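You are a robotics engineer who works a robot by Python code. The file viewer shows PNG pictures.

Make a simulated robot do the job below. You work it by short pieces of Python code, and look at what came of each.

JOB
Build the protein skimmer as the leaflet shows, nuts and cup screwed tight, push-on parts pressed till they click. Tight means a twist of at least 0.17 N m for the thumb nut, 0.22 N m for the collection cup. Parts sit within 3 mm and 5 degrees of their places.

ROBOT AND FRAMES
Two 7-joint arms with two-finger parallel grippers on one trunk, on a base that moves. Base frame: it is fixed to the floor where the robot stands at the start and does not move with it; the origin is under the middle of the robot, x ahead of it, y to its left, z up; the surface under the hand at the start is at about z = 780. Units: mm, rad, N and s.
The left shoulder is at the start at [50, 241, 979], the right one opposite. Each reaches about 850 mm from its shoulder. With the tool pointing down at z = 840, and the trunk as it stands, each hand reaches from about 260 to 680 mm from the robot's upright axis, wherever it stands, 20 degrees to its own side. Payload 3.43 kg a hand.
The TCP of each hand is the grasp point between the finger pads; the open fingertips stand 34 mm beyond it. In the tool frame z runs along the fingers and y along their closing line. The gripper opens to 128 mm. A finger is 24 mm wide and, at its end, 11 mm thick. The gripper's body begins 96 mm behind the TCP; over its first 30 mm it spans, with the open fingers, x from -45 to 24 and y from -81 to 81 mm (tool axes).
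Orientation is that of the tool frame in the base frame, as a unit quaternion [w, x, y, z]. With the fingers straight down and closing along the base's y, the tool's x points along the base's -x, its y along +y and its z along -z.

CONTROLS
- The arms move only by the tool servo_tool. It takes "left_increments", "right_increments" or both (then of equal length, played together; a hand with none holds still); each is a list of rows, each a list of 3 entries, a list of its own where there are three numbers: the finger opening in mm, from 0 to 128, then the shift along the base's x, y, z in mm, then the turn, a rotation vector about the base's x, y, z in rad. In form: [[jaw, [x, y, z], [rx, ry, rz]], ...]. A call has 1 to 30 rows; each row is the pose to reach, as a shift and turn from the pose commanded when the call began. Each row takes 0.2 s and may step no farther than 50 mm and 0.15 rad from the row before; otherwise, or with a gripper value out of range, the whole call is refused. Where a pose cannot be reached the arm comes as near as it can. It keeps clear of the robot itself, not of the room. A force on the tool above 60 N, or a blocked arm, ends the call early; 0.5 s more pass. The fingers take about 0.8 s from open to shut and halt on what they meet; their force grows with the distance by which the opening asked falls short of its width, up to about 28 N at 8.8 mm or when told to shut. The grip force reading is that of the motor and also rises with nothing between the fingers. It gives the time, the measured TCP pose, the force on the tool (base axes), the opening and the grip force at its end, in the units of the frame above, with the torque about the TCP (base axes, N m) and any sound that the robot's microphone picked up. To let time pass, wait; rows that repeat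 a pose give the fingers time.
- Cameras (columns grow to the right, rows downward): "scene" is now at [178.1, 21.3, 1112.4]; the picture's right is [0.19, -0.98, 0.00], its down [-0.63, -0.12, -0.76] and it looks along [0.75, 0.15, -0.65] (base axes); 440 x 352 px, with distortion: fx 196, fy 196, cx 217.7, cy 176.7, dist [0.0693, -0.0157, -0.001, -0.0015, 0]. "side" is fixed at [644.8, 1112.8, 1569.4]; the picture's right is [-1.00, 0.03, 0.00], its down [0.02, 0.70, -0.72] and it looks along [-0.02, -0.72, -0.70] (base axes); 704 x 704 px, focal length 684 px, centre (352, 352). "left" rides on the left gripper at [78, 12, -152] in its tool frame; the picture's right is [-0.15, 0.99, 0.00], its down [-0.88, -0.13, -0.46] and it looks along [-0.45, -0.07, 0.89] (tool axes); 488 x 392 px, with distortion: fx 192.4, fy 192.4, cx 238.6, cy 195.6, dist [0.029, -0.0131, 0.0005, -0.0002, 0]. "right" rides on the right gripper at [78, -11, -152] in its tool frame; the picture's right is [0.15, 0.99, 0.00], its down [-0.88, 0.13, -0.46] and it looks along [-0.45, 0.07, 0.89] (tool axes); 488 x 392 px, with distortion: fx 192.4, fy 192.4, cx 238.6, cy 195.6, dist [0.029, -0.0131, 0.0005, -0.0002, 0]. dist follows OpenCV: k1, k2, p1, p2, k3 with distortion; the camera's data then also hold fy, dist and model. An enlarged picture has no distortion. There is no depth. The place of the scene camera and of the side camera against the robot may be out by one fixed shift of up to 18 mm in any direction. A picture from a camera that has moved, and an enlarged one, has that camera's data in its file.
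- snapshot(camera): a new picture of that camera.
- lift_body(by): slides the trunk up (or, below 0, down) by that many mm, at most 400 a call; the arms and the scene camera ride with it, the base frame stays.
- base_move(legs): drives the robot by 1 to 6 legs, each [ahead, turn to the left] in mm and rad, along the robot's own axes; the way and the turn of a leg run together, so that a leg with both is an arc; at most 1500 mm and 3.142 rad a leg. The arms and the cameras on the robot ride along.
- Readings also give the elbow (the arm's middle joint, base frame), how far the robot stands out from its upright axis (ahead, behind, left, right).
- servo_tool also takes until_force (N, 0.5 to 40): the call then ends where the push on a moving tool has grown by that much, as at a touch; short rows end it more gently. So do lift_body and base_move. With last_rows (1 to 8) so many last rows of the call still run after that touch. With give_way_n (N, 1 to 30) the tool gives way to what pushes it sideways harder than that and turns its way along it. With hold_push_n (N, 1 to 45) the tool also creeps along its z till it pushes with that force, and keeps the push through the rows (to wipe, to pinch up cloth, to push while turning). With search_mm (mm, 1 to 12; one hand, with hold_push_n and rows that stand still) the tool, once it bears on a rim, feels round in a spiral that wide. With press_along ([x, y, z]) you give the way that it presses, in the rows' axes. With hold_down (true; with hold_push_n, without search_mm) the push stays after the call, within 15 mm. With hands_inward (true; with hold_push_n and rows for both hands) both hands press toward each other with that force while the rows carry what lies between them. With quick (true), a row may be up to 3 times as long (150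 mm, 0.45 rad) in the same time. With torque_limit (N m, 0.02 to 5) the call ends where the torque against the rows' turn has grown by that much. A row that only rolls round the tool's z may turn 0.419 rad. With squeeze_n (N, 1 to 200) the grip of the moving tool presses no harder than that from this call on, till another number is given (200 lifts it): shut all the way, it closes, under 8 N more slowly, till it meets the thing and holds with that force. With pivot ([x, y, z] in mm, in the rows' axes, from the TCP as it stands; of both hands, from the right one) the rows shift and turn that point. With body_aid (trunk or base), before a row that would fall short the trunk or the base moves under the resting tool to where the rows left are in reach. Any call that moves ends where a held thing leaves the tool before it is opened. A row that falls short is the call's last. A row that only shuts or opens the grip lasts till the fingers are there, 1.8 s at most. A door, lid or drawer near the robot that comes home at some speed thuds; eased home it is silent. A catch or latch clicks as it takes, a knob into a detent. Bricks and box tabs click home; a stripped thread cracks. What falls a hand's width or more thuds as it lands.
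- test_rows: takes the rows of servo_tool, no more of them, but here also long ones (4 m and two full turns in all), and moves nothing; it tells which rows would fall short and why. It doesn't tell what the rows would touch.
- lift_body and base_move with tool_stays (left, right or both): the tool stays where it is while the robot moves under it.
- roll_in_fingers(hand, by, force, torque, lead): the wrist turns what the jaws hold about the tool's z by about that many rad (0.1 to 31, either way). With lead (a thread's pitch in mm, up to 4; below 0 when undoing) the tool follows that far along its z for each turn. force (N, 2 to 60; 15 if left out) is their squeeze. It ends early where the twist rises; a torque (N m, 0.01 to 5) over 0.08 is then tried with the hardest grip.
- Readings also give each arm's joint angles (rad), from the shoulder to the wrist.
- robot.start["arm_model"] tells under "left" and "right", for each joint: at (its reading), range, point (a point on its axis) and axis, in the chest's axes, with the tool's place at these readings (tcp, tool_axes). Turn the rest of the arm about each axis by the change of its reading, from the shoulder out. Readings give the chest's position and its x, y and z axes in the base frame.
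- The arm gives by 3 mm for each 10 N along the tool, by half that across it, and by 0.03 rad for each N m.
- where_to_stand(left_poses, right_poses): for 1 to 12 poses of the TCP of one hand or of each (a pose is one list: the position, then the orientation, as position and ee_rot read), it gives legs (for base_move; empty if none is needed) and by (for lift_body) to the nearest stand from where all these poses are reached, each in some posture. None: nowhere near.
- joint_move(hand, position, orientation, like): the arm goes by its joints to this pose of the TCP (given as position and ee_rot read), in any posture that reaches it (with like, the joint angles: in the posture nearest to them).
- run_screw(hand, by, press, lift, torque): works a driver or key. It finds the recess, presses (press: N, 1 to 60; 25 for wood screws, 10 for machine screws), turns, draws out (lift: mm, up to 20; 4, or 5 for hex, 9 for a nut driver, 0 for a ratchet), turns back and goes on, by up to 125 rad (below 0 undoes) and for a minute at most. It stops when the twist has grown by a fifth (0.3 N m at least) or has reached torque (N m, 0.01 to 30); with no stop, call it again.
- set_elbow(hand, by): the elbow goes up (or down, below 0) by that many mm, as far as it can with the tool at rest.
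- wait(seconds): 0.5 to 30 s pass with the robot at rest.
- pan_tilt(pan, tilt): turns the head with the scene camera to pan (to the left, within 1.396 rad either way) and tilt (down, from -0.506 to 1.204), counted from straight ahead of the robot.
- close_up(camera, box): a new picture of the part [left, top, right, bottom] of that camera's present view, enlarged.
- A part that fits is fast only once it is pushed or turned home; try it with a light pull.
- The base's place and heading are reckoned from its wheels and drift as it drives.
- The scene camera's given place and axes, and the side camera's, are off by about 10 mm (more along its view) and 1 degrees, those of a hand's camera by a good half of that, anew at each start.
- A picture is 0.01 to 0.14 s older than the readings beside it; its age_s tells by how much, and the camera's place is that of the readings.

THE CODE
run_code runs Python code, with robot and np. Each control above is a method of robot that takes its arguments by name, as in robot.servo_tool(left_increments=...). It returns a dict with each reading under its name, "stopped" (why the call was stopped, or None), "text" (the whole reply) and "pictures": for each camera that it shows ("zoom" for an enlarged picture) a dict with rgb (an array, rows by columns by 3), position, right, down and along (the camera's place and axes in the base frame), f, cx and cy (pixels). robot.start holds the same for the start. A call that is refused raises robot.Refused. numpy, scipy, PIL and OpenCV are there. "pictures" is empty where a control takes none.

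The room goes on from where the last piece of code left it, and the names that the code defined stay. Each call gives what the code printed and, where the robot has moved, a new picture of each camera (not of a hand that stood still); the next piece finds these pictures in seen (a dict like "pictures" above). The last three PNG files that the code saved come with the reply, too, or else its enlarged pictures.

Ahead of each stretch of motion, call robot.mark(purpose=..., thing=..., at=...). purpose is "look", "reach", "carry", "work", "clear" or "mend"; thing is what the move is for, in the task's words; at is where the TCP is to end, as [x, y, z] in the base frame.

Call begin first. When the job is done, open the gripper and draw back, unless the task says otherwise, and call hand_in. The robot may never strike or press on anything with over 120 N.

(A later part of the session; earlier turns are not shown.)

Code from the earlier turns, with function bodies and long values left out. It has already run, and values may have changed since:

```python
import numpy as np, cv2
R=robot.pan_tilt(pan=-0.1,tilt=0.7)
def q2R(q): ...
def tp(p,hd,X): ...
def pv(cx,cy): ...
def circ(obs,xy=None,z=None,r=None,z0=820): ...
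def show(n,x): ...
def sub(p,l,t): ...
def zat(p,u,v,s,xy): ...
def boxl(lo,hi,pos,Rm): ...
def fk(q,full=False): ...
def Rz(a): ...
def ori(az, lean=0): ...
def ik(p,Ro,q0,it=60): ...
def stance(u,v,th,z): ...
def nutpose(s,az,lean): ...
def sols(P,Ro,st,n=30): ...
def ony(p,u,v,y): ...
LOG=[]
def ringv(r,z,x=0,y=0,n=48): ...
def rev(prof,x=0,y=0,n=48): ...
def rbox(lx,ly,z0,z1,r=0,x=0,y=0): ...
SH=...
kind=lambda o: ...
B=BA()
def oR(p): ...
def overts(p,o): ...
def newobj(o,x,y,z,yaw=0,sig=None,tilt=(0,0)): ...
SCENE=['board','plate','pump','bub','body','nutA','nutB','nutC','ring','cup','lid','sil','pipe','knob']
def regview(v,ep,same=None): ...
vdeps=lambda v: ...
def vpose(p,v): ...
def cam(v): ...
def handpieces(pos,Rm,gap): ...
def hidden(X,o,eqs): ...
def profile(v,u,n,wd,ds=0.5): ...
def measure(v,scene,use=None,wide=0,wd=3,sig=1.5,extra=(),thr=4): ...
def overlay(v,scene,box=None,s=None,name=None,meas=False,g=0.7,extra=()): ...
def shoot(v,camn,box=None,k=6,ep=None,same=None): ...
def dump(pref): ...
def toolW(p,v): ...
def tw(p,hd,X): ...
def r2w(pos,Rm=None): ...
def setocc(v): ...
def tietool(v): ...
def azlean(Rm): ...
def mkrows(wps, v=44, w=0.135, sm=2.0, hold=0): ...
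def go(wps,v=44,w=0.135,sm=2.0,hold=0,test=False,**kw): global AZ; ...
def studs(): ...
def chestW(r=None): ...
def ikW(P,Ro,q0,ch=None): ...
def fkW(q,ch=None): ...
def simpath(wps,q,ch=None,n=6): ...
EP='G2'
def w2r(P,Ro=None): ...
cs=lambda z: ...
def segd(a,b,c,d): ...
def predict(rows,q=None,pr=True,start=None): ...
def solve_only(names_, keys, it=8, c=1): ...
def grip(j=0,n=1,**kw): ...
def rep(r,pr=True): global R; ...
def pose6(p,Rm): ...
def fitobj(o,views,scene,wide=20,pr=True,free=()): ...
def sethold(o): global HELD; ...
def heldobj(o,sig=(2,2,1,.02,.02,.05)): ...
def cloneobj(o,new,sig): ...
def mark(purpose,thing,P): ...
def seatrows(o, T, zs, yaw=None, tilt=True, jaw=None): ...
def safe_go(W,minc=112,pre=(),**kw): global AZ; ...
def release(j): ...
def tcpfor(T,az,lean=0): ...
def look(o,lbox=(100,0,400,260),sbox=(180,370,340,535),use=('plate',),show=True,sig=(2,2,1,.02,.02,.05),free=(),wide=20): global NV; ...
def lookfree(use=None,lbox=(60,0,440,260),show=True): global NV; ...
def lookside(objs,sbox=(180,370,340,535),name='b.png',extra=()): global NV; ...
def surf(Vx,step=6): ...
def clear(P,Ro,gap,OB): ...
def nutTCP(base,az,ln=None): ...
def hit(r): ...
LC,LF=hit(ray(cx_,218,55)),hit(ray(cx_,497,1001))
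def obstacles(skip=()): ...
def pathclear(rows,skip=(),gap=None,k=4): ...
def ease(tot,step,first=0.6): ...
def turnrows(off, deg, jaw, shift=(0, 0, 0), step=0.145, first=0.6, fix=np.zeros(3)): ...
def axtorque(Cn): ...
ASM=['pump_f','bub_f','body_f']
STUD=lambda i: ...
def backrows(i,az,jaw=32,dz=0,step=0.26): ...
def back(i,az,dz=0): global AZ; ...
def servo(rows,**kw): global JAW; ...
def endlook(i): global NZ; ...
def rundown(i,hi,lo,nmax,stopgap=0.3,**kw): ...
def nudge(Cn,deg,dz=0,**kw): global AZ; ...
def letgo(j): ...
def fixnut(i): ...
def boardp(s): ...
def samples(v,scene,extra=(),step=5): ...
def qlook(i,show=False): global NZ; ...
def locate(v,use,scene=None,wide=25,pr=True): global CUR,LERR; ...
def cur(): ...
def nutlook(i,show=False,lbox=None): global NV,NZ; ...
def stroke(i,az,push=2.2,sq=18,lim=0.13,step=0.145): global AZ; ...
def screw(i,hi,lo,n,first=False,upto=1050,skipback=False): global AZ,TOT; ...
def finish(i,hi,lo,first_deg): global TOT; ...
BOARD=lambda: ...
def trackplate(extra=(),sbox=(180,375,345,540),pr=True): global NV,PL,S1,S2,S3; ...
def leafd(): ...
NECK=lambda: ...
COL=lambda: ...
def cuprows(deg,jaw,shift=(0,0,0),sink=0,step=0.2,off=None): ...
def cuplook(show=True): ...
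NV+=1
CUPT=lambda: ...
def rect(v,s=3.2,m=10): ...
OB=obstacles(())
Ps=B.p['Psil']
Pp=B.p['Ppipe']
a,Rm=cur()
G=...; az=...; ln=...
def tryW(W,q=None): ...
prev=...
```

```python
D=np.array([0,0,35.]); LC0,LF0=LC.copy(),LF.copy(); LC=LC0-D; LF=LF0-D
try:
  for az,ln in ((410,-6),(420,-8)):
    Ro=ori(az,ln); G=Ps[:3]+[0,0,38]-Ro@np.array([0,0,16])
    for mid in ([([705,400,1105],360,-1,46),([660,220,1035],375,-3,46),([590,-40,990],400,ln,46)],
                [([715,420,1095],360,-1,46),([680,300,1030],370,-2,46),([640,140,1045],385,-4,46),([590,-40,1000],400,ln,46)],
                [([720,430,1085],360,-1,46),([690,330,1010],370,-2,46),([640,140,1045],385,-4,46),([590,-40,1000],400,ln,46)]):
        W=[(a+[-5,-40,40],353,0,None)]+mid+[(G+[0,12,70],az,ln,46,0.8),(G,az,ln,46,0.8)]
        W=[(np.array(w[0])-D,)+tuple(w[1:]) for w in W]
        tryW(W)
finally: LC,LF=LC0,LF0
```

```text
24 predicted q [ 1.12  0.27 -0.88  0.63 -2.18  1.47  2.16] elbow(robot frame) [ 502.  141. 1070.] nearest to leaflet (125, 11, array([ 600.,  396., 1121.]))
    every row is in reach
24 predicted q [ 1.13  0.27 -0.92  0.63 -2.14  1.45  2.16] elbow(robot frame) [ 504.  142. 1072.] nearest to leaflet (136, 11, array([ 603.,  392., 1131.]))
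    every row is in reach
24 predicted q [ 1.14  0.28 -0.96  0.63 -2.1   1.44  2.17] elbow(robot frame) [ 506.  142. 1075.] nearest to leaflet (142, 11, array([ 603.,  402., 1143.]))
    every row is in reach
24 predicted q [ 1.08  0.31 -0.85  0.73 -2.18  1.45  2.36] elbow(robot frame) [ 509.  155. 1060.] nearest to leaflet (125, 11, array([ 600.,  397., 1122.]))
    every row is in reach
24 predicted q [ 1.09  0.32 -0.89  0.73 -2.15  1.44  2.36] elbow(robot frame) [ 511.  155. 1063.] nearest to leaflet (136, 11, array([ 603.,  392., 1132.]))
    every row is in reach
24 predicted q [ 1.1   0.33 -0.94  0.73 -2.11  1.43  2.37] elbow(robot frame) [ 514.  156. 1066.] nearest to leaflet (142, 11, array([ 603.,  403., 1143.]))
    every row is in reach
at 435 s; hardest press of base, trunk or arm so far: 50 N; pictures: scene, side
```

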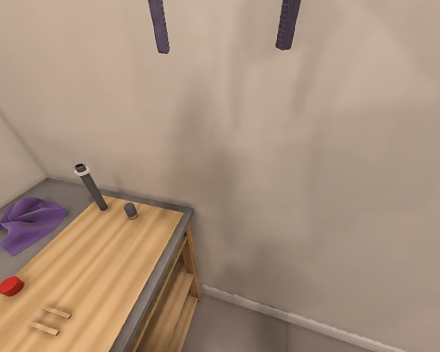

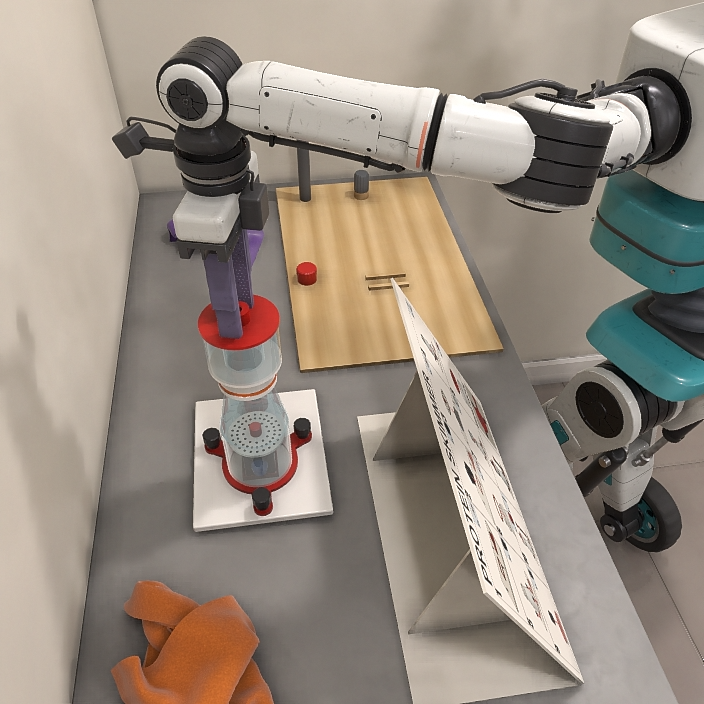

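```python
rep(robot.lift_body(by=35)); a,Rm=cur()
az,ln=418,-8; Ro=ori(az,ln); G=Ps[:3]+[0,0,38]-Ro@np.array([0,0,16])
assert a[2]>1128 and not R['stopped']
mark('reach','silencer',G)
W=[(a+[-5,-45,4],353,0,None),([715,415,1100],360,-1,46),([680,300,1035],370,-2,46),([630,100,1038],388,-4,46)]
assert pathclear(mkrows(W)[0])>10
safe_go(W,minc=120)
q=R['left_joint angles']; assert q[0]>0.3 and q[1]<1.5
W=[([590,-40,1000],405,ln,46),(G+[0,12,70],az,ln,46,0.8),(G+[0,0,44],az,ln,46,0.4)]
assert pathclear(mkrows(W)[0],k=6)>8
safe_go(W,hold=1)
l=lookfree(use=BOARD()); a,Rm=cur(); print('sil mid in tool',Rm.T@(Ps[:3]+[0,0,38]-a))
```

```text
t 436.4 W [746.2, 533.7, 1132.6] az -10.0 lean 0.0 roll 0.1 F [0.9, 0.4, 0.6] T [-0.01, 0.0, -0.03] gap 40.1 0.0
   q [1.009, 2.236, -1.072, 1.335, -1.253, 1.681, 0.093] elbow [449.4, 600.6, 1328.0] chest z 1225.1
gaps [(('f', 'lid_f'), (16.3, 1)), (('f', 'cup_f'), (24.8, 2))]
13 rows; leaflet distance 139 ik 0.3 pred q [ 0.95  1.19 -0.64  1.76 -1.66  1.92  2.01] every row is in reach
t 439.5 W [631.1, 100.3, 1039.6] az 28.1 lean -3.9 roll -0.3 F [-0.1, -0.6, 0.1] T [0.02, -0.01, -0.01] gap 45.3 0.0
   q [0.995, 1.215, -0.695, 1.759, -1.637, 1.902, 2.011] elbow [604.9, 400.5, 1173.3] chest z 1225.5
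gaps [(('f', 'sil'), (13.0, 11)), (('palm', 'pipe'), (27.0, 11)), (('palm', 'wall'), (47.0, 11)), (('f', 'wall'), (60.6, 11)), (('box', 'wall'), (60.8, 11)), (('wj', 'wall'), (64.2, 11))]
13 rows; leaflet distance 145 ik 0.3 pred q [ 1.15  0.37 -0.94  0.83 -2.08  1.52  2.39] every row is in reach
t 442.2 W [576.2, -170.3, 885.4] az 58.1 lean -7.9 roll 0.4 F [0.3, -0.6, 0.0] T [0.01, -0.02, 0.02] gap 45.3 0.1
   q [1.171, 0.38, -1.007, 0.829, -2.026, 1.494, 2.409] elbow [530.6, 163.3, 1122.7] chest z 1225.0
l136 tool [ 575.27 -169.33  885.24] az 58.26 lean -7.72 roll 0.33 minus expected [-0.56 -0.96  0.41] [ 0.18 -0.01  0.16] [(1.0, ('l136', 'sil')), (0.6, ('l136', 'pipe')), (0.4, ('l136', 'board'))]
sil mid in tool [ 7.99 -0.49 57.99]
at 442 s; hardest press of base, trunk or arm so far: 50 N; pictures: scene, right, left, side, a.png
```

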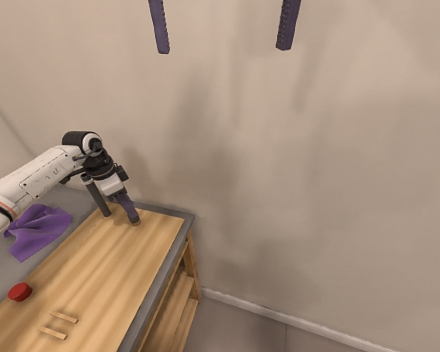

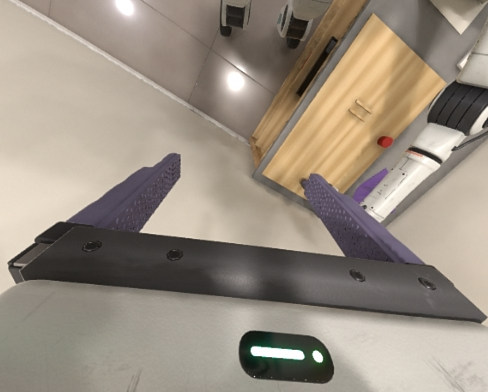

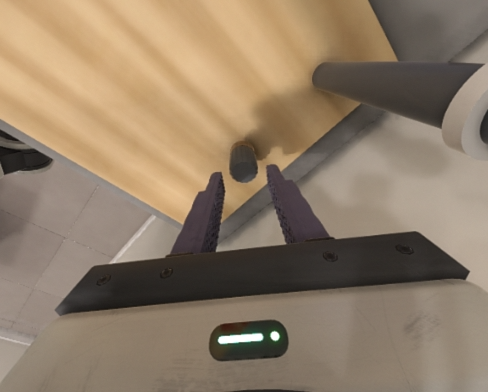

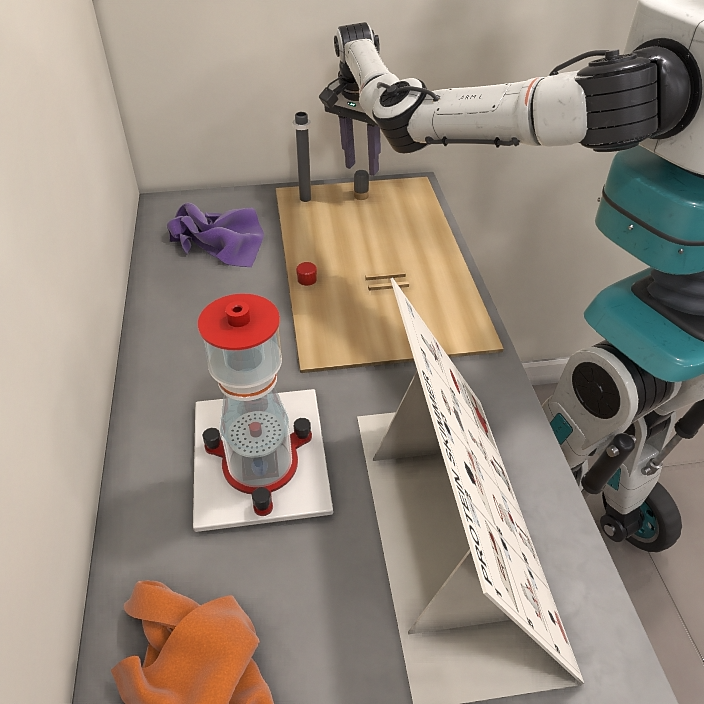

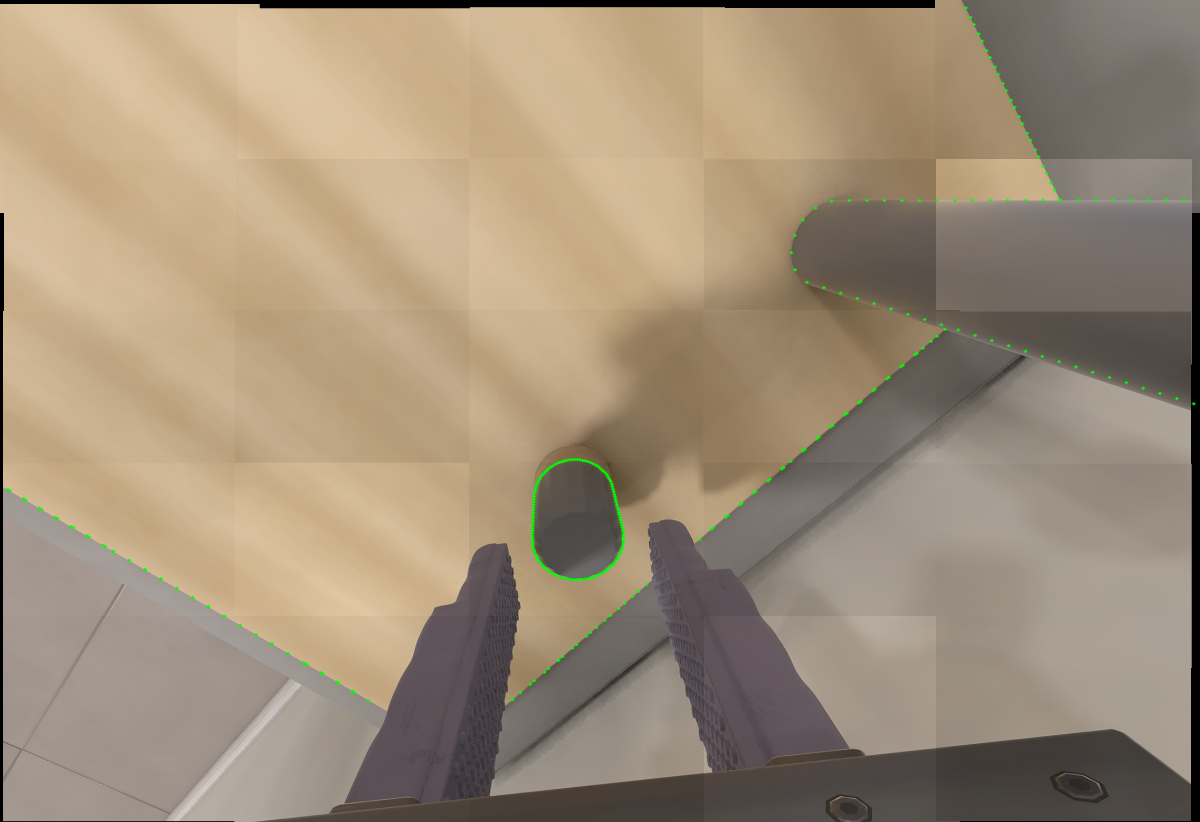

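```python
s=trackplate(sbox=(180,280,345,540)); P=B.p['Plid_f']; newobj('lid_f',*P[:3],P[5],[1,1,.05,1e-3,1e-3,1e-4]); fitobj('lid_f',[s],SCENE,wide=4); overlay(s,SCENE,name='b.png')
go([(G+[-0.2,-0.3,30],az,ln,None),(G+[-0.2,-0.3,0],az,ln,42)],v=18,hold=1)
l=lookfree(use=BOARD(),show=False); a,Rm=cur(); h=Rm.T@(Ps[:3]+[0,0,38]-a); print('sil mid in tool',h)
assert abs(h[0])<3 and abs(h[1])<2.5
d=Rm@np.array([0,h[1]*(abs(h[1])>0.6),0]); servo([[0,(Rz(B.p[EP][3]).T@d).round(2).tolist(),[0,0,0]]]*2,squeeze_n=200)
SCENE.remove('sil'); cloneobj('sil','sil_h',[3,3,.1,.002,.002,1e-4])
NV+=1; l='l%d'%NV; shoot(l,'left',(60,0,440,260)); locate(l,BOARD(),SCENE+['sil_h'])
fitobj('sil_h',[l],SCENE,wide=6); sethold('sil_h'); overlay(l,SCENE+['sil_h'],box='sil_h',name='a.png')
```

```text
plate [745.56 536.18] 96.79 moved [-0.   -0.01] 0.00
lid_f [ 745.33  535.41 1053.06] [ 0.06  0.01 10.7 ] sd [0.03 0.07 0.05] [(0.3, ('s137', 'lid_f'))]
t 443.8 W [576.8, -168.1, 843.3] az 57.6 lean -8.4 roll 0.0 F [0.5, -0.5, 0.3] T [-0.01, -0.01, 0.01] gap 42.1 0.0
   q [1.124, 0.347, -1.018, 0.738, -2.03, 1.403, 2.347] elbow [519.6, 154.7, 1105.5] chest z 1225.0
l138 tool [ 575.24 -168.29  842.44] az 57.79 lean -8.15 roll 0.09 minus expected [-0.96 -1.8   0.09] [ 0.18 -0.22  0.23] [(1.0, ('l138', 'sil')), (0.3, ('l138', 'board'))]
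sil mid in tool [ 1.51  0.4  15.69]
t 445.0 W [577.0, -168.0, 843.1] az 57.6 lean -8.4 roll 0.0 F [-0.7, -0.3, 0.2] T [0.02, 0.0, 0.0] gap 30.5 27.7
   q [1.124, 0.349, -1.018, 0.74, -2.03, 1.403, 2.349] elbow [519.6, 154.7, 1105.5] chest z 1225.0
   >> left_mean force: [-0.03, 0.03, -0.12]
l139 tool [ 576.01 -167.93  842.27] az 57.68 lean -8.30 roll -0.02 minus expected [-0.64 -1.63 -0.15] [ 0.12 -0.04  0.12] [(0.1, ('l139', 'board'))]
sil_h [ 575.6  -168.73  788.73] [-0.04 -0.12  0.  ] sd [0.07 0.07 0.09] [(0.9, ('l139', 'sil_h'))]
in tool [ 6.84  0.1  53.1 ] axis [-0.145, -0.002, -0.989]
at 445 s; hardest press of base, trunk or arm so far: 50 N; pictures: scene, left, side, b.png, a.png
```

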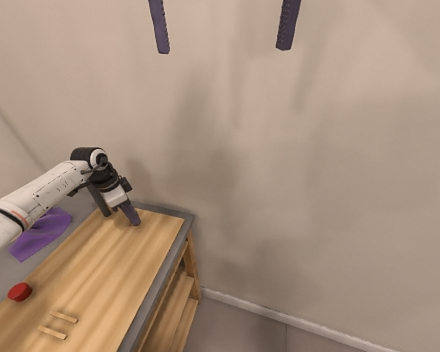

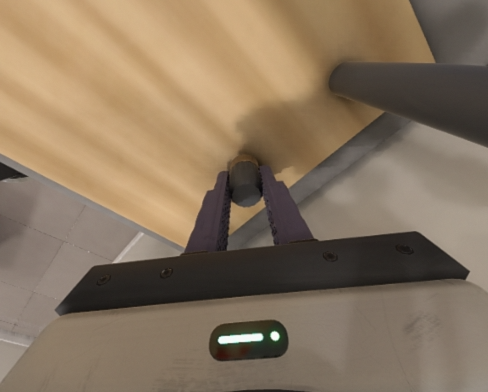

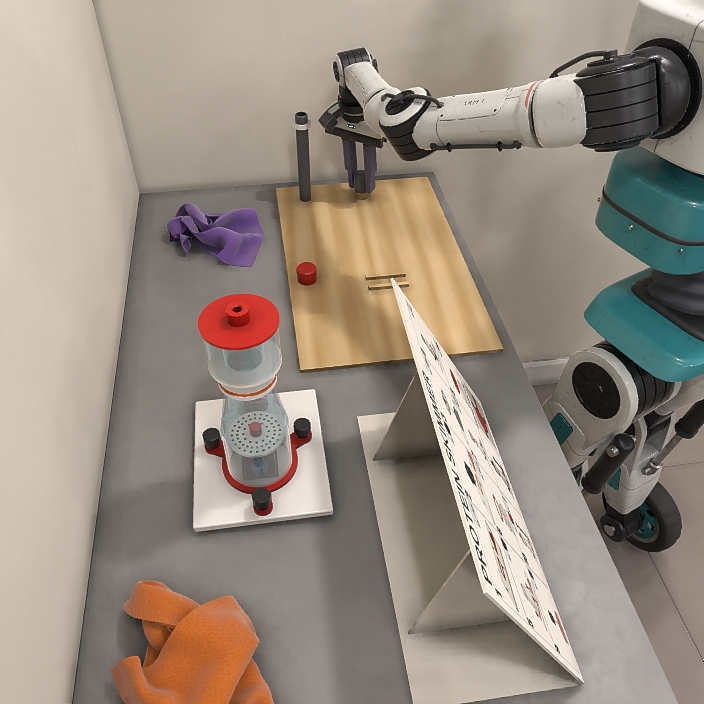

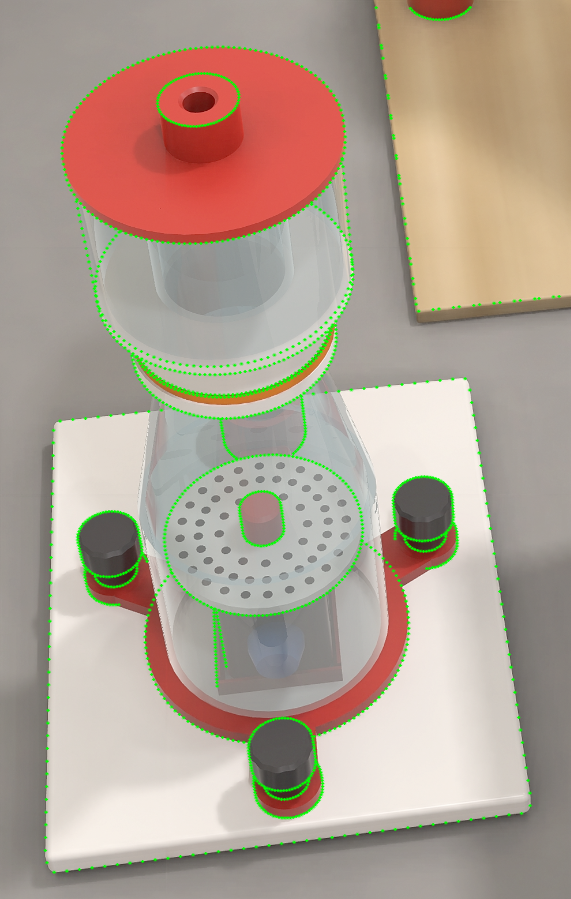

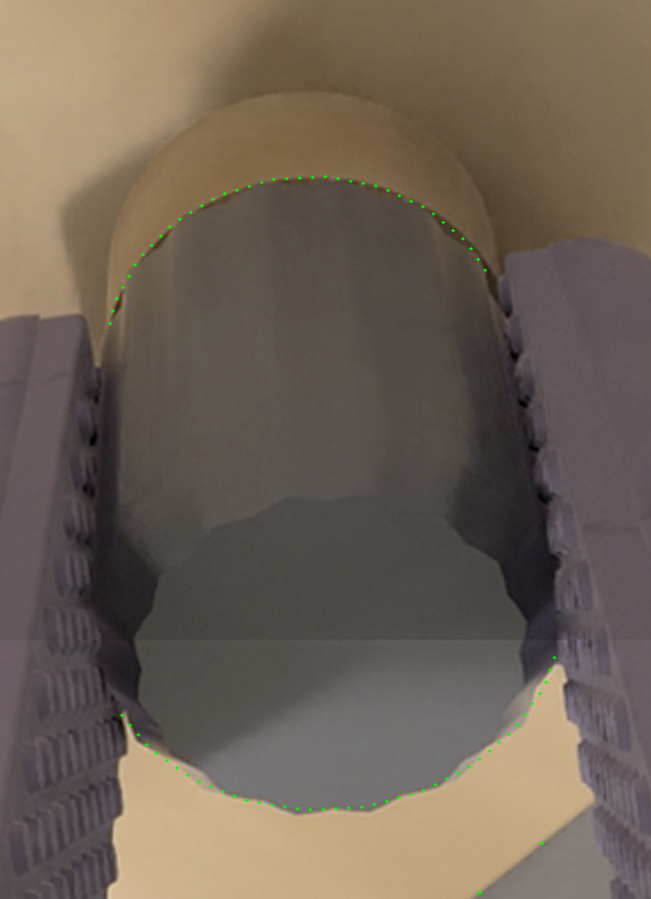

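```python
SH['sil']=(SH['sil'][0],lambda s:[('s',rev([(s[0],s[1]),(s[0],s[2]-s[3]),(s[0]-s[3],s[2])],n=24)),('o',rev([(4.6,1),(4.6,s[1])],n=24))])
BOSS=lambda:B.p['Plid_f'][:3]+[0,0,B.p['Slid'][4]]
a,Rm=cur(); az=490; ln=-8.3; T=tcpfor(BOSS()+[0,0,5],az,ln)
mark('carry','silencer',tcpfor(BOSS()-[0,0,16.4],az,ln))
W=[(a+[0,0,28],None,None,None,0.25),(a+[0,15,90],418,ln,None),([590,-30,1005],425,ln,None),([635,110,1045],438,ln,None),([680,290,1075],460,ln,None),([722,440,1158],483,ln,None),(T+[-4,-18,16],az,ln,None,0.8),(T+[0,0,9],az,ln,None,0.4),(T,az,ln,None,0.2)]
rows=mkrows(W,hold=1)[0]; predict(rows); assert pathclear(rows,k=6)>10
safe_go(W,hold=1,minc=120)
KL3=dict(sbox=[180,245,297,362],lbox=(60,0,440,260),use=('plate','body_f','nut_1','nut_2','nut_3','cup_f','lid_f'),wide=10)
vs=look('sil_h',sig=(1.5,1.5,.5,.006,.006,1e-4),**KL3); print(B.p['Psil_h'][:3]-BOSS())
```

```text
2 [ 576. -168.  866.] [ 1.14  0.38 -1.01  0.8  -2.02  1.45  2.38] 0.0 [ 520.  152. 1114.] 276
5 [ 580. -121.  952.] [ 1.16  0.59 -0.95  1.2  -1.95  1.66  2.57] 0.0 [ 563.  203. 1131.] 241
8 [ 598.   -8. 1011.] [ 1.07  0.95 -0.81  1.64 -1.79  1.79  2.79] 0.0 [ 600.  306. 1146.] 170
11 [ 635.  110. 1045.] [ 0.92  1.37 -0.67  1.86 -1.57  1.72  2.87] 0.0 [ 599.  429. 1193.] 151
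14 [ 666.  234. 1066.] [ 0.86  1.91 -0.8   1.94 -1.29  1.44  2.81] 0.0 [ 533.  538. 1294.] 245
17 [ 697.  350. 1109.] [ 0.96  2.2  -0.95  1.83 -1.15  1.45  2.71] 0.0 [ 464.  585. 1332.] 291
20 [ 726.  457. 1156.] [ 0.99  2.32 -0.98  1.57 -1.11  1.57  2.63] 0.2 [ 432.  598. 1345.] 308
23 [ 744.  532. 1147.] [ 1.03  2.33 -1.1   1.38 -1.14  1.58  2.49] 0.0 [ 428.  603. 1337.] 306
26 [ 745.  535. 1139.] [ 1.04  2.33 -1.12  1.38 -1.14  1.57  2.48] 0.0 [ 428.  605. 1334.] 303
predicted q [ 1.04  2.33 -1.12  1.38 -1.14  1.57  2.48] elbow(robot frame) [ 425.  613. 1333.] nearest to leaflet (142, 10, array([ 605.,  386., 1171.]))
gaps [(('f', 'board'), (21.5, 0)), (('f', 'lid_f'), (23.1, 25)), (('palm', 'pipe'), (24.2, 0)), (('palm', 'wall'), (46.5, 0)), (('cam', 'pipe'), (55.4, 0)), (('box', 'wall'), (60.6, 0))]
27 rows; leaflet distance 142 ik 0.3 pred q [ 1.04  2.33 -1.12  1.38 -1.14  1.57  2.48] every row is in reach
t 450.6 W [745.5, 535.4, 1139.7] az 129.9 lean -8.0 roll -0.1 F [0.3, 0.7, -0.3] T [-0.02, 0.0, 0.0] gap 30.5 27.9
   q [1.035, 2.325, -1.119, 1.372, -1.14, 1.571, 2.484] elbow [431.7, 612.4, 1334.4] chest z 1224.6
l140 tool [ 745.29  536.17 1140.12] az 129.98 lean -7.93 roll -0.10 minus expected [ 0.28 -0.85  0.83] [0.07 0.02 0.03] [(0.8, ('l140', 'cup_f')), (0.8, ('l140', 'nut_3')), (0.6, ('l140', 'nut_2')), (0.6, ('l140', 'body_f'))]
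sil_h [ 745.84  535.45 1086.54] [ 0.25  0.04 72.3 ] sd [0.08 0.11 0.1 ] [(1.2, ('l140', 'sil_h')), (0.9, ('s140', 'sil_h'))]
in tool [ 6.49  0.05 53.19] axis [-0.142, -0.004, -0.99]
[0.51 0.03 6.26]
at 451 s; hardest press of base, trunk or arm so far: 50 N; pictures: scene, left, side, a.png, b.png
```

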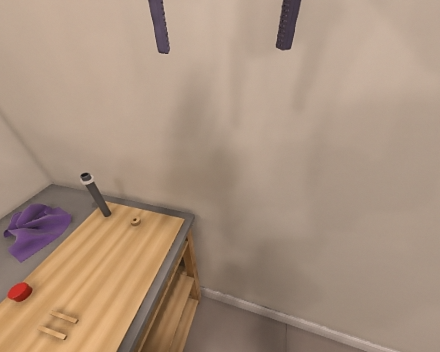

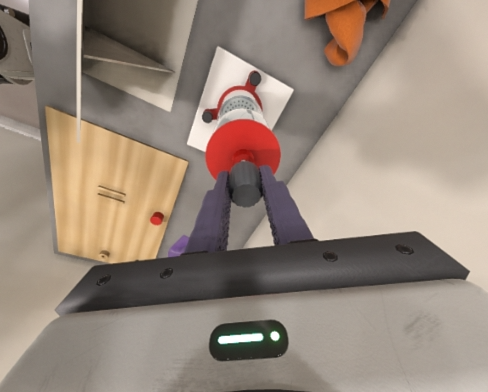

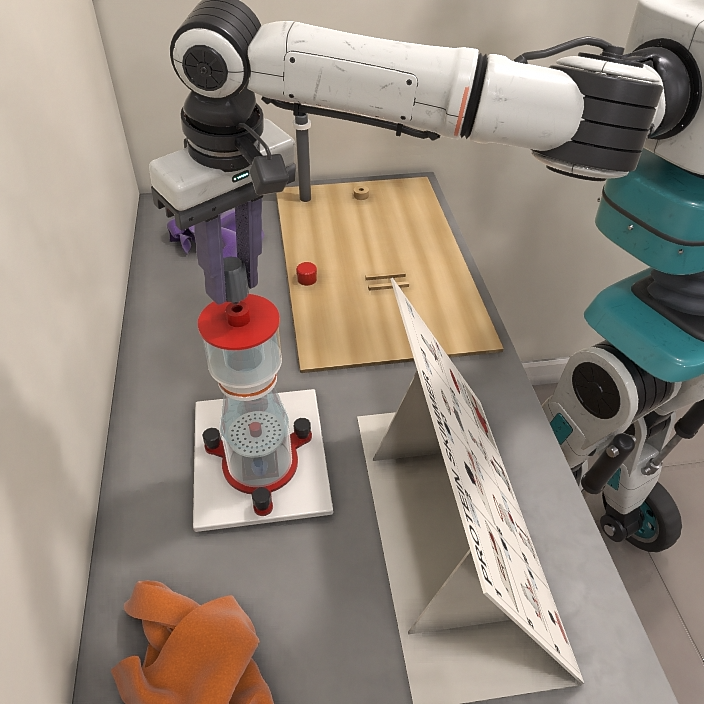

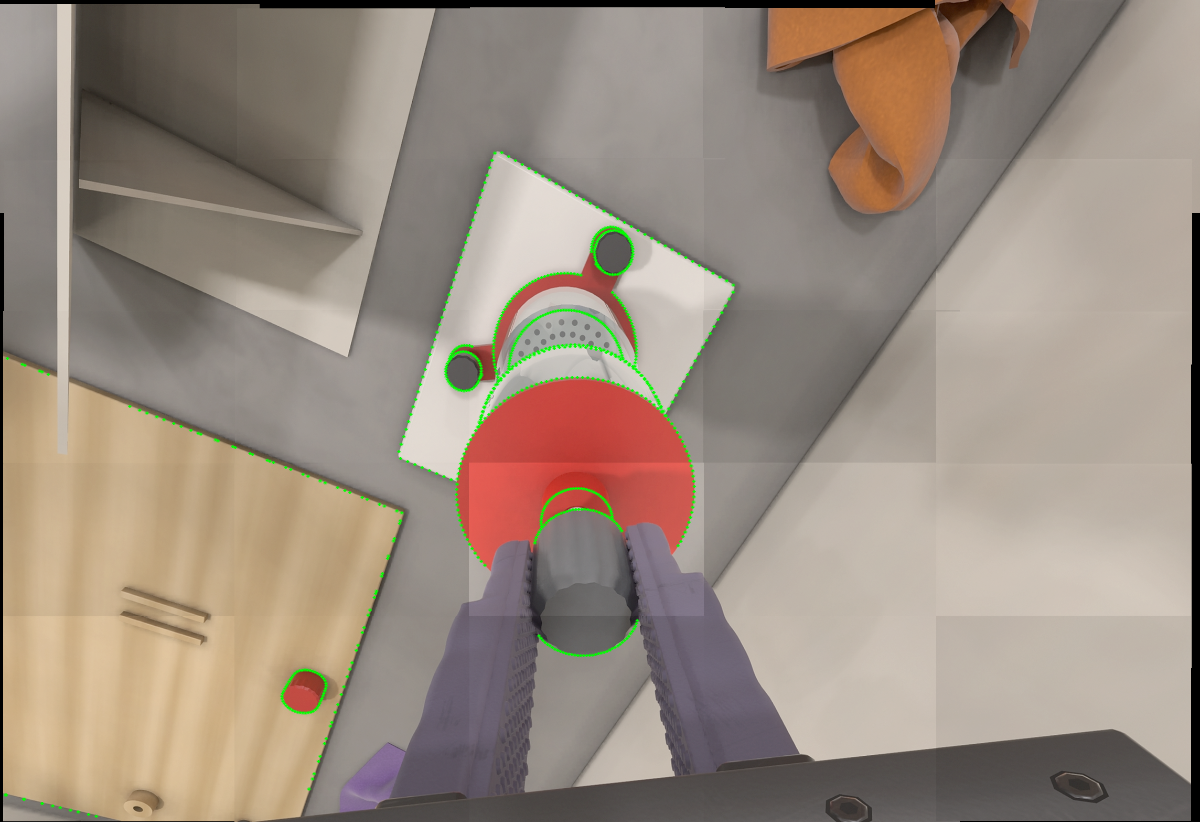

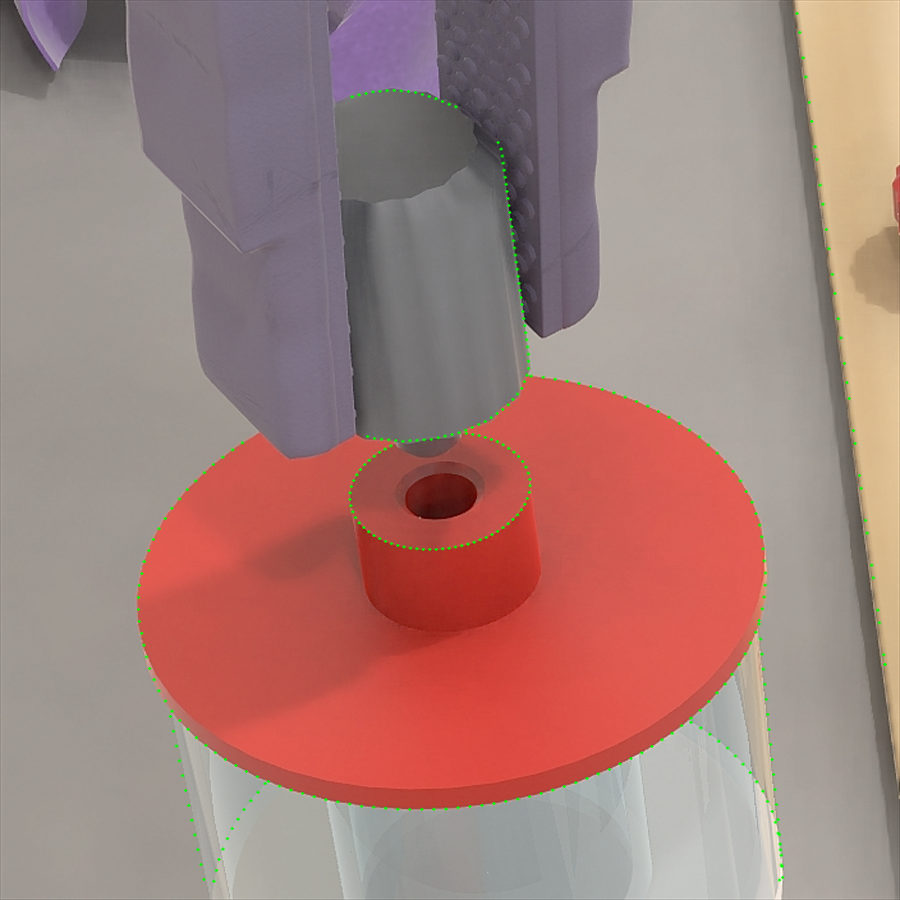

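```python
C_=BOSS(); mark('work','silencer',tcpfor(BOSS()-[0,0,16.4],az,ln))
servo(seatrows('sil_h',C_[:2]+[0,0.3],[C_[2]+d for d in (3,0.5,-1.5,-3.5,-6,-9,-12,-14.5,-16.5,-18.5,-20.5,-20.5)],tilt=False),until_force=15)
vs=look('sil_h',sig=(1.5,1.5,1,.006,.006,1e-4),**KL3); print(B.p['Psil_h'][:3]-BOSS()+[0,0,16.36])
```

```text
t 453.2 W [744.7, 536.1, 1118.2] az 130.1 lean -8.2 roll -0.0 F [-1.8, 0.1, 8.1] T [0.03, 0.09, 0.01] gap 30.5 28.0
   q [1.065, 2.327, -1.19, 1.407, -1.15, 1.51, 2.487] elbow [424.1, 616.2, 1329.7] chest z 1224.5
   >> heard: snap
l141 tool [ 744.56  536.56 1118.48] az 130.07 lean -8.04 roll 0.21 minus expected [-0.12 -1.71  1.14] [ 0.3  -0.09  0.01] [(1.5, ('l141', 'cup_f')), (0.9, ('l141', 'nut_3')), (0.7, ('l141', 'lid_f')), (0.6, ('l141', 'body_f'))]
sil_h [ 745.74  535.48 1063.23] [ 0.91  0.   72.39] sd [0.08 0.11 0.11] [(1.1, ('l141', 'sil_h')), (0.9, ('s141', 'sil_h'))]
in tool [ 6.16  0.   54.93] axis [-0.152, -0.006, -0.988]
[ 0.41  0.07 -0.7 ]
at 453 s; hardest press of base, trunk or arm so far: 50 N; pictures: scene, left, side, a.png, b.png
```

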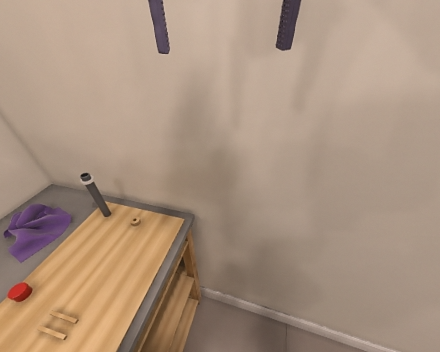

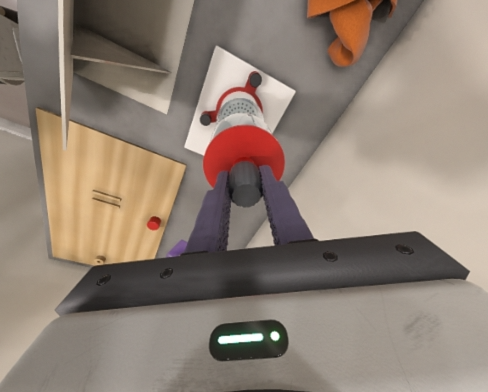

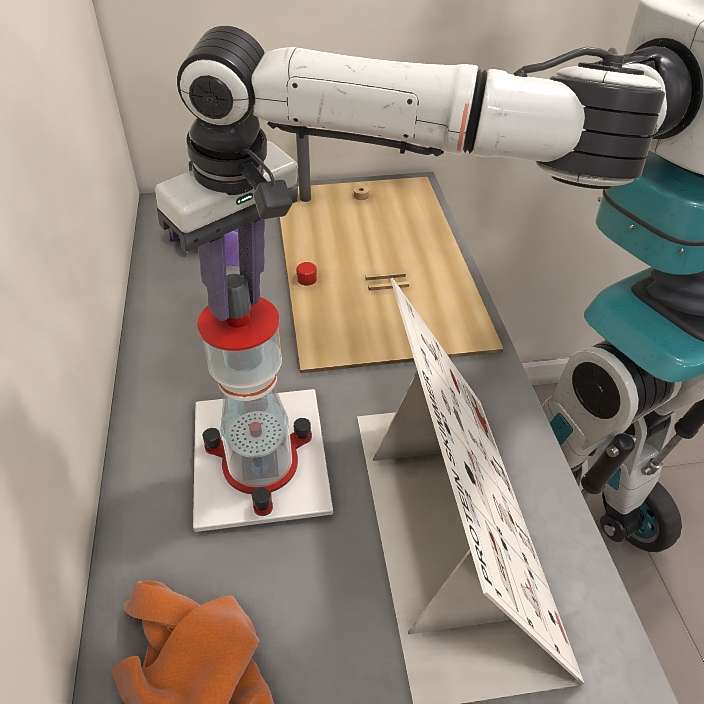

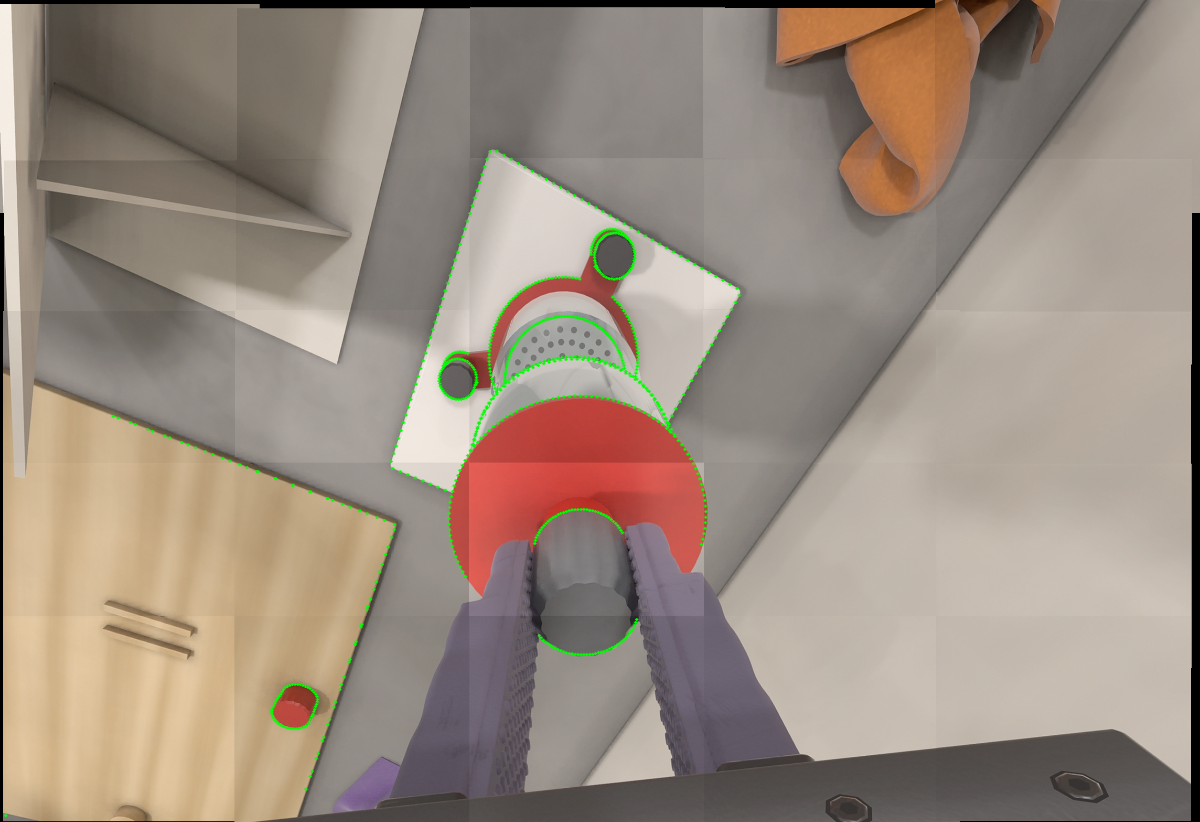

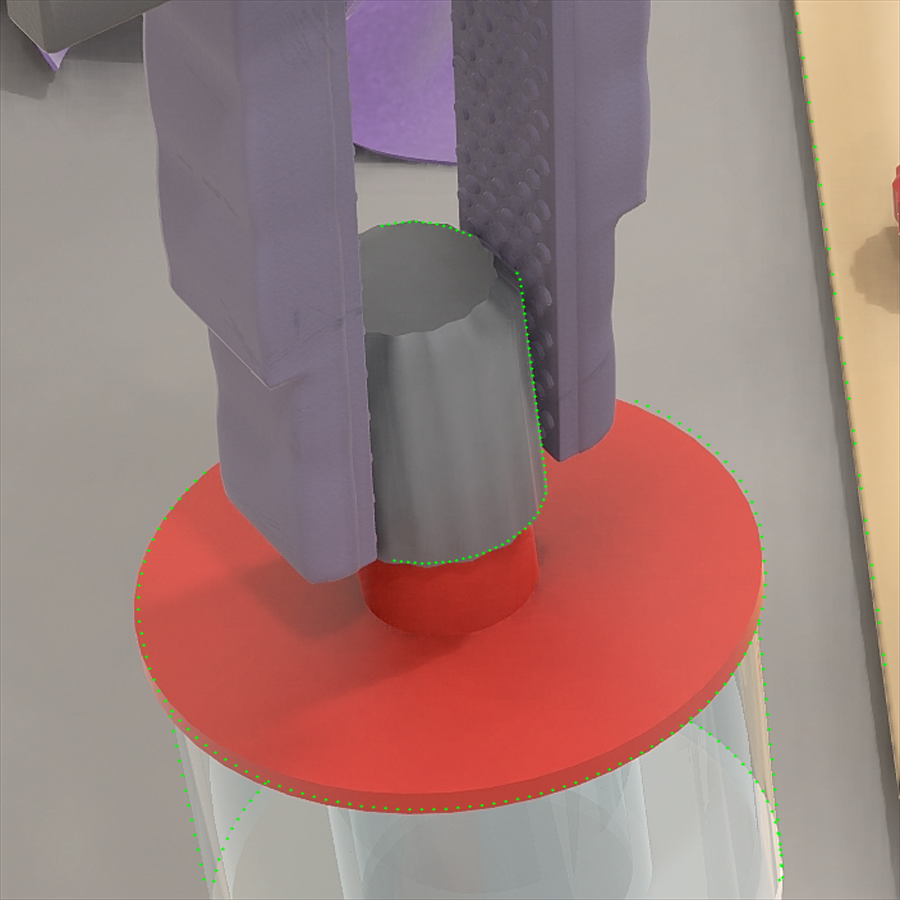

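```python
mark('clear','silencer',cur()[0]+[0,0,55]); letgo(48)
cloneobj('sil_h','sil_f',[1,1,.05,1e-3,1e-3,1e-4]); SCENE.append('sil_f'); ASM.append('sil_f')
a,Rm=cur()
for az,ln in ((450,-15),(445,-16),(455,-13)):
    Ro=ori(az,ln); G=Pp[:3]+[0,0,178.6]-Ro@np.array([1.5,0,34])
    W=[(a+[0,0,48],None,None,None,0.6),(a+[-5,-50,56],488,-9,None),([715,400,1125],480,-10,46),([690,290,1050],470,-11,44),([660,100,1060],455,-13,44),(G+[-5,30,60],az,ln,42,0.8),(G+[0,0,28],az,ln,42,0.5)]
    rows=mkrows(W,hold=1)[0]; print(az,ln,G,len(rows)); predict(rows); pathclear(rows,k=6); print(robot.test_rows(left_increments=mkrows(W+[(G,az,ln,42)])[0])['text'])
```

```text
t 454.1 W [745.6, 535.5, 1115.6] az 130.1 lean -8.2 roll -0.0 F [1.3, -0.2, 0.2] T [0.0, -0.03, -0.03] gap 48.4 0.1
   q [1.068, 2.33, -1.194, 1.414, -1.15, 1.504, 2.489] elbow [424.5, 616.4, 1326.5] chest z 1226.3
450 -15 [ 695.3  -152.37 1000.55] 25
2 [ 743.  522. 1162.] [ 1.    2.33 -1.05  1.38 -1.12  1.6   2.51] 0.1 [ 429.  600. 1345.] 310
5 [ 720.  417. 1137.] [ 0.99  2.3  -1.    1.69 -1.11  1.48  2.7 ] 0.0 [ 437.  597. 1342.] 306
8 [ 695.  313. 1069.] [ 0.95  2.15 -1.02  1.92 -1.21  1.29  2.86] 0.0 [ 479.  578. 1325.] 267
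11 [ 675.  193. 1057.] [ 0.41  1.99 -0.52  1.93 -1.2   1.16  2.97] 1.9 [ 538.  509. 1341.] 277
14 [ 663.   74. 1062.] [-0.36  2.12  0.16  1.75 -1.04  1.03  2.95] 0.0 [ 569.  402. 1375.] 294
17 [ 677.  -28. 1062.] [-0.76  2.35  0.44  1.42 -0.86  1.    2.84] 0.0 [ 571.  300. 1376.] 309
20 [ 691. -121. 1058.] [-1.12  2.54  0.76  0.94 -0.85  1.15  2.74] 2.3 [ 565.  210. 1328.] 312
23 [ 745. -125. 1090.] [-1.12  2.54  0.72  0.77 -0.73  1.12  2.65] 95.9 [ 565.  211. 1327.] 312
24 [ 745. -125. 1090.] [-1.12  2.54  0.72  0.77 -0.73  1.12  2.65] 95.9 [ 565.  211. 1327.] 312
predicted q [-1.12  2.54  0.72  0.77 -0.73  1.12  2.65] elbow(robot frame) [ 570.  222. 1327.] nearest to leaflet (253, 10, array([ 525.,  544., 1307.]))
gaps [(('f', 'sil_f'), (6.5, 2)), (('f', 'lid_f'), (9.6, 0)), (('f', 'pipe'), (18.0, 23)), (('f', 'cup_f'), (26.8, 0)), (('f', 'wall'), (71.7, 23)), (('box', 'wall'), (76.8, 23))]
left hand would fall short: row 22, 23, 24 (row 22: joint 1, 2 at its end (1 is at the shoulder); short by 26.0 mm and 0.0 rad; another posture of the arm reaches the last pose; with body_aid the robot looks for a place from which the rows are in reach)
445 -16 [ 696.   -151.82 1000.42] 25
2 [ 743.  522. 1162.] [ 1.    2.33 -1.05  1.38 -1.12  1.6   2.51] 0.1 [ 429.  600. 1345.] 310
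5 [ 720.  418. 1137.] [ 0.99  2.3  -1.    1.69 -1.11  1.48  2.7 ] 0.0 [ 437.  597. 1342.] 306
8 [ 695.  313. 1070.] [ 0.95  2.15 -1.02  1.92 -1.21  1.29  2.86] 0.0 [ 479.  578. 1325.] 267
11 [ 675.  193. 1057.] [ 0.41  1.99 -0.53  1.93 -1.2   1.16  2.97] 1.9 [ 538.  509. 1341.] 277
14 [ 663.   74. 1062.] [-0.36  2.12  0.17  1.75 -1.05  1.03  2.94] 0.0 [ 569.  403. 1373.] 294
17 [ 677.  -27. 1062.] [-0.77  2.33  0.46  1.41 -0.86  1.01  2.78] 0.0 [ 574.  303. 1373.] 308
20 [ 691. -121. 1057.] [-1.12  2.54  0.73  0.93 -0.79  1.13  2.62] 1.3 [ 565.  211. 1328.] 312
23 [ 744. -126. 1091.] [-1.12  2.54  0.7   0.75 -0.67  1.12  2.53] 95.0 [ 565.  211. 1327.] 311
24 [ 744. -126. 1091.] [-1.12  2.54  0.7   0.75 -0.67  1.12  2.53] 95.0 [ 565.  211. 1327.] 311
predicted q [-1.12  2.54  0.7   0.75 -0.67  1.12  2.53] elbow(robot frame) [ 570.  222. 1326.] nearest to leaflet (253, 10, array([ 524.,  544., 1307.]))
gaps [(('f', 'sil_f'), (6.5, 2)), (('f', 'lid_f'), (9.6, 0)), (('f', 'pipe'), (17.8, 23)), (('f', 'cup_f'), (26.8, 0)), (('f', 'wall'), (69.2, 23)), (('box', 'wall'), (77.9, 23))]
left hand would fall short: row 22, 23, 24 (row 22: joint 1, 2 at its end (1 is at the shoulder); short by 26.0 mm and 0.0 rad; another posture of the arm reaches the last pose; with body_aid the robot looks for a place from which the rows are in reach)
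455 -13 [ 694.76 -153.55 1000.79] 25
2 [ 743.  522. 1162.] [ 1.    2.33 -1.05  1.38 -1.12  1.6   2.51] 0.1 [ 429.  600. 1345.] 310
5 [ 720.  417. 1137.] [ 0.99  2.3  -1.    1.69 -1.11  1.48  2.7 ] 0.0 [ 437.  597. 1342.] 306
8 [ 695.  312. 1069.] [ 0.95  2.15 -1.02  1.92 -1.21  1.29  2.86] 0.0 [ 479.  578. 1325.] 267
11 [ 675.  192. 1057.] [ 0.41  1.99 -0.52  1.93 -1.2   1.16  2.97] 1.8 [ 538.  508. 1341.] 277
14 [ 663.   73. 1062.] [-0.37  2.13  0.16  1.75 -1.04  1.03  2.96] 0.0 [ 568.  400. 1377.] 296
17 [ 676.  -28. 1062.] [-0.77  2.38  0.43  1.41 -0.85  1.01  2.9 ] 0.0 [ 568.  293. 1379.] 312
20 [ 699. -118. 1068.] [-1.12  2.54  0.79  0.92 -0.9   1.19  2.84] 18.2 [ 565.  210. 1328.] 312
23 [ 751. -119. 1096.] [-1.12  2.54  0.74  0.75 -0.77  1.16  2.77] 108.8 [ 565.  211. 1328.] 312
24 [ 751. -119. 1096.] [-1.12  2.54  0.74  0.75 -0.77  1.16  2.77] 108.8 [ 565.  211. 1328.] 312
predicted q [-1.12  2.54  0.74  0.75 -0.77  1.16  2.77] elbow(robot frame) [ 569.  222. 1327.] nearest to leaflet (253, 10, array([ 525.,  544., 1307.]))
gaps [(('f', 'sil_f'), (6.5, 2)), (('f', 'lid_f'), (9.6, 0)), (('f', 'pipe'), (18.0, 23)), (('f', 'cup_f'), (26.8, 0)), (('box', 'wall'), (73.2, 23)), (('f', 'wall'), (74.3, 23))]
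left hand would fall short: row 21, 22, 23, 24 (row 21: joint 1, 2 at its end (1 is at the shoulder); short by 9.0 mm and 0.0 rad; another posture of the arm reaches the last pose; with body_aid the robot looks for a place from which the rows are in reach)
at 454 s; hardest press of base, trunk or arm so far: 50 N; pictures: scene, left, side
```

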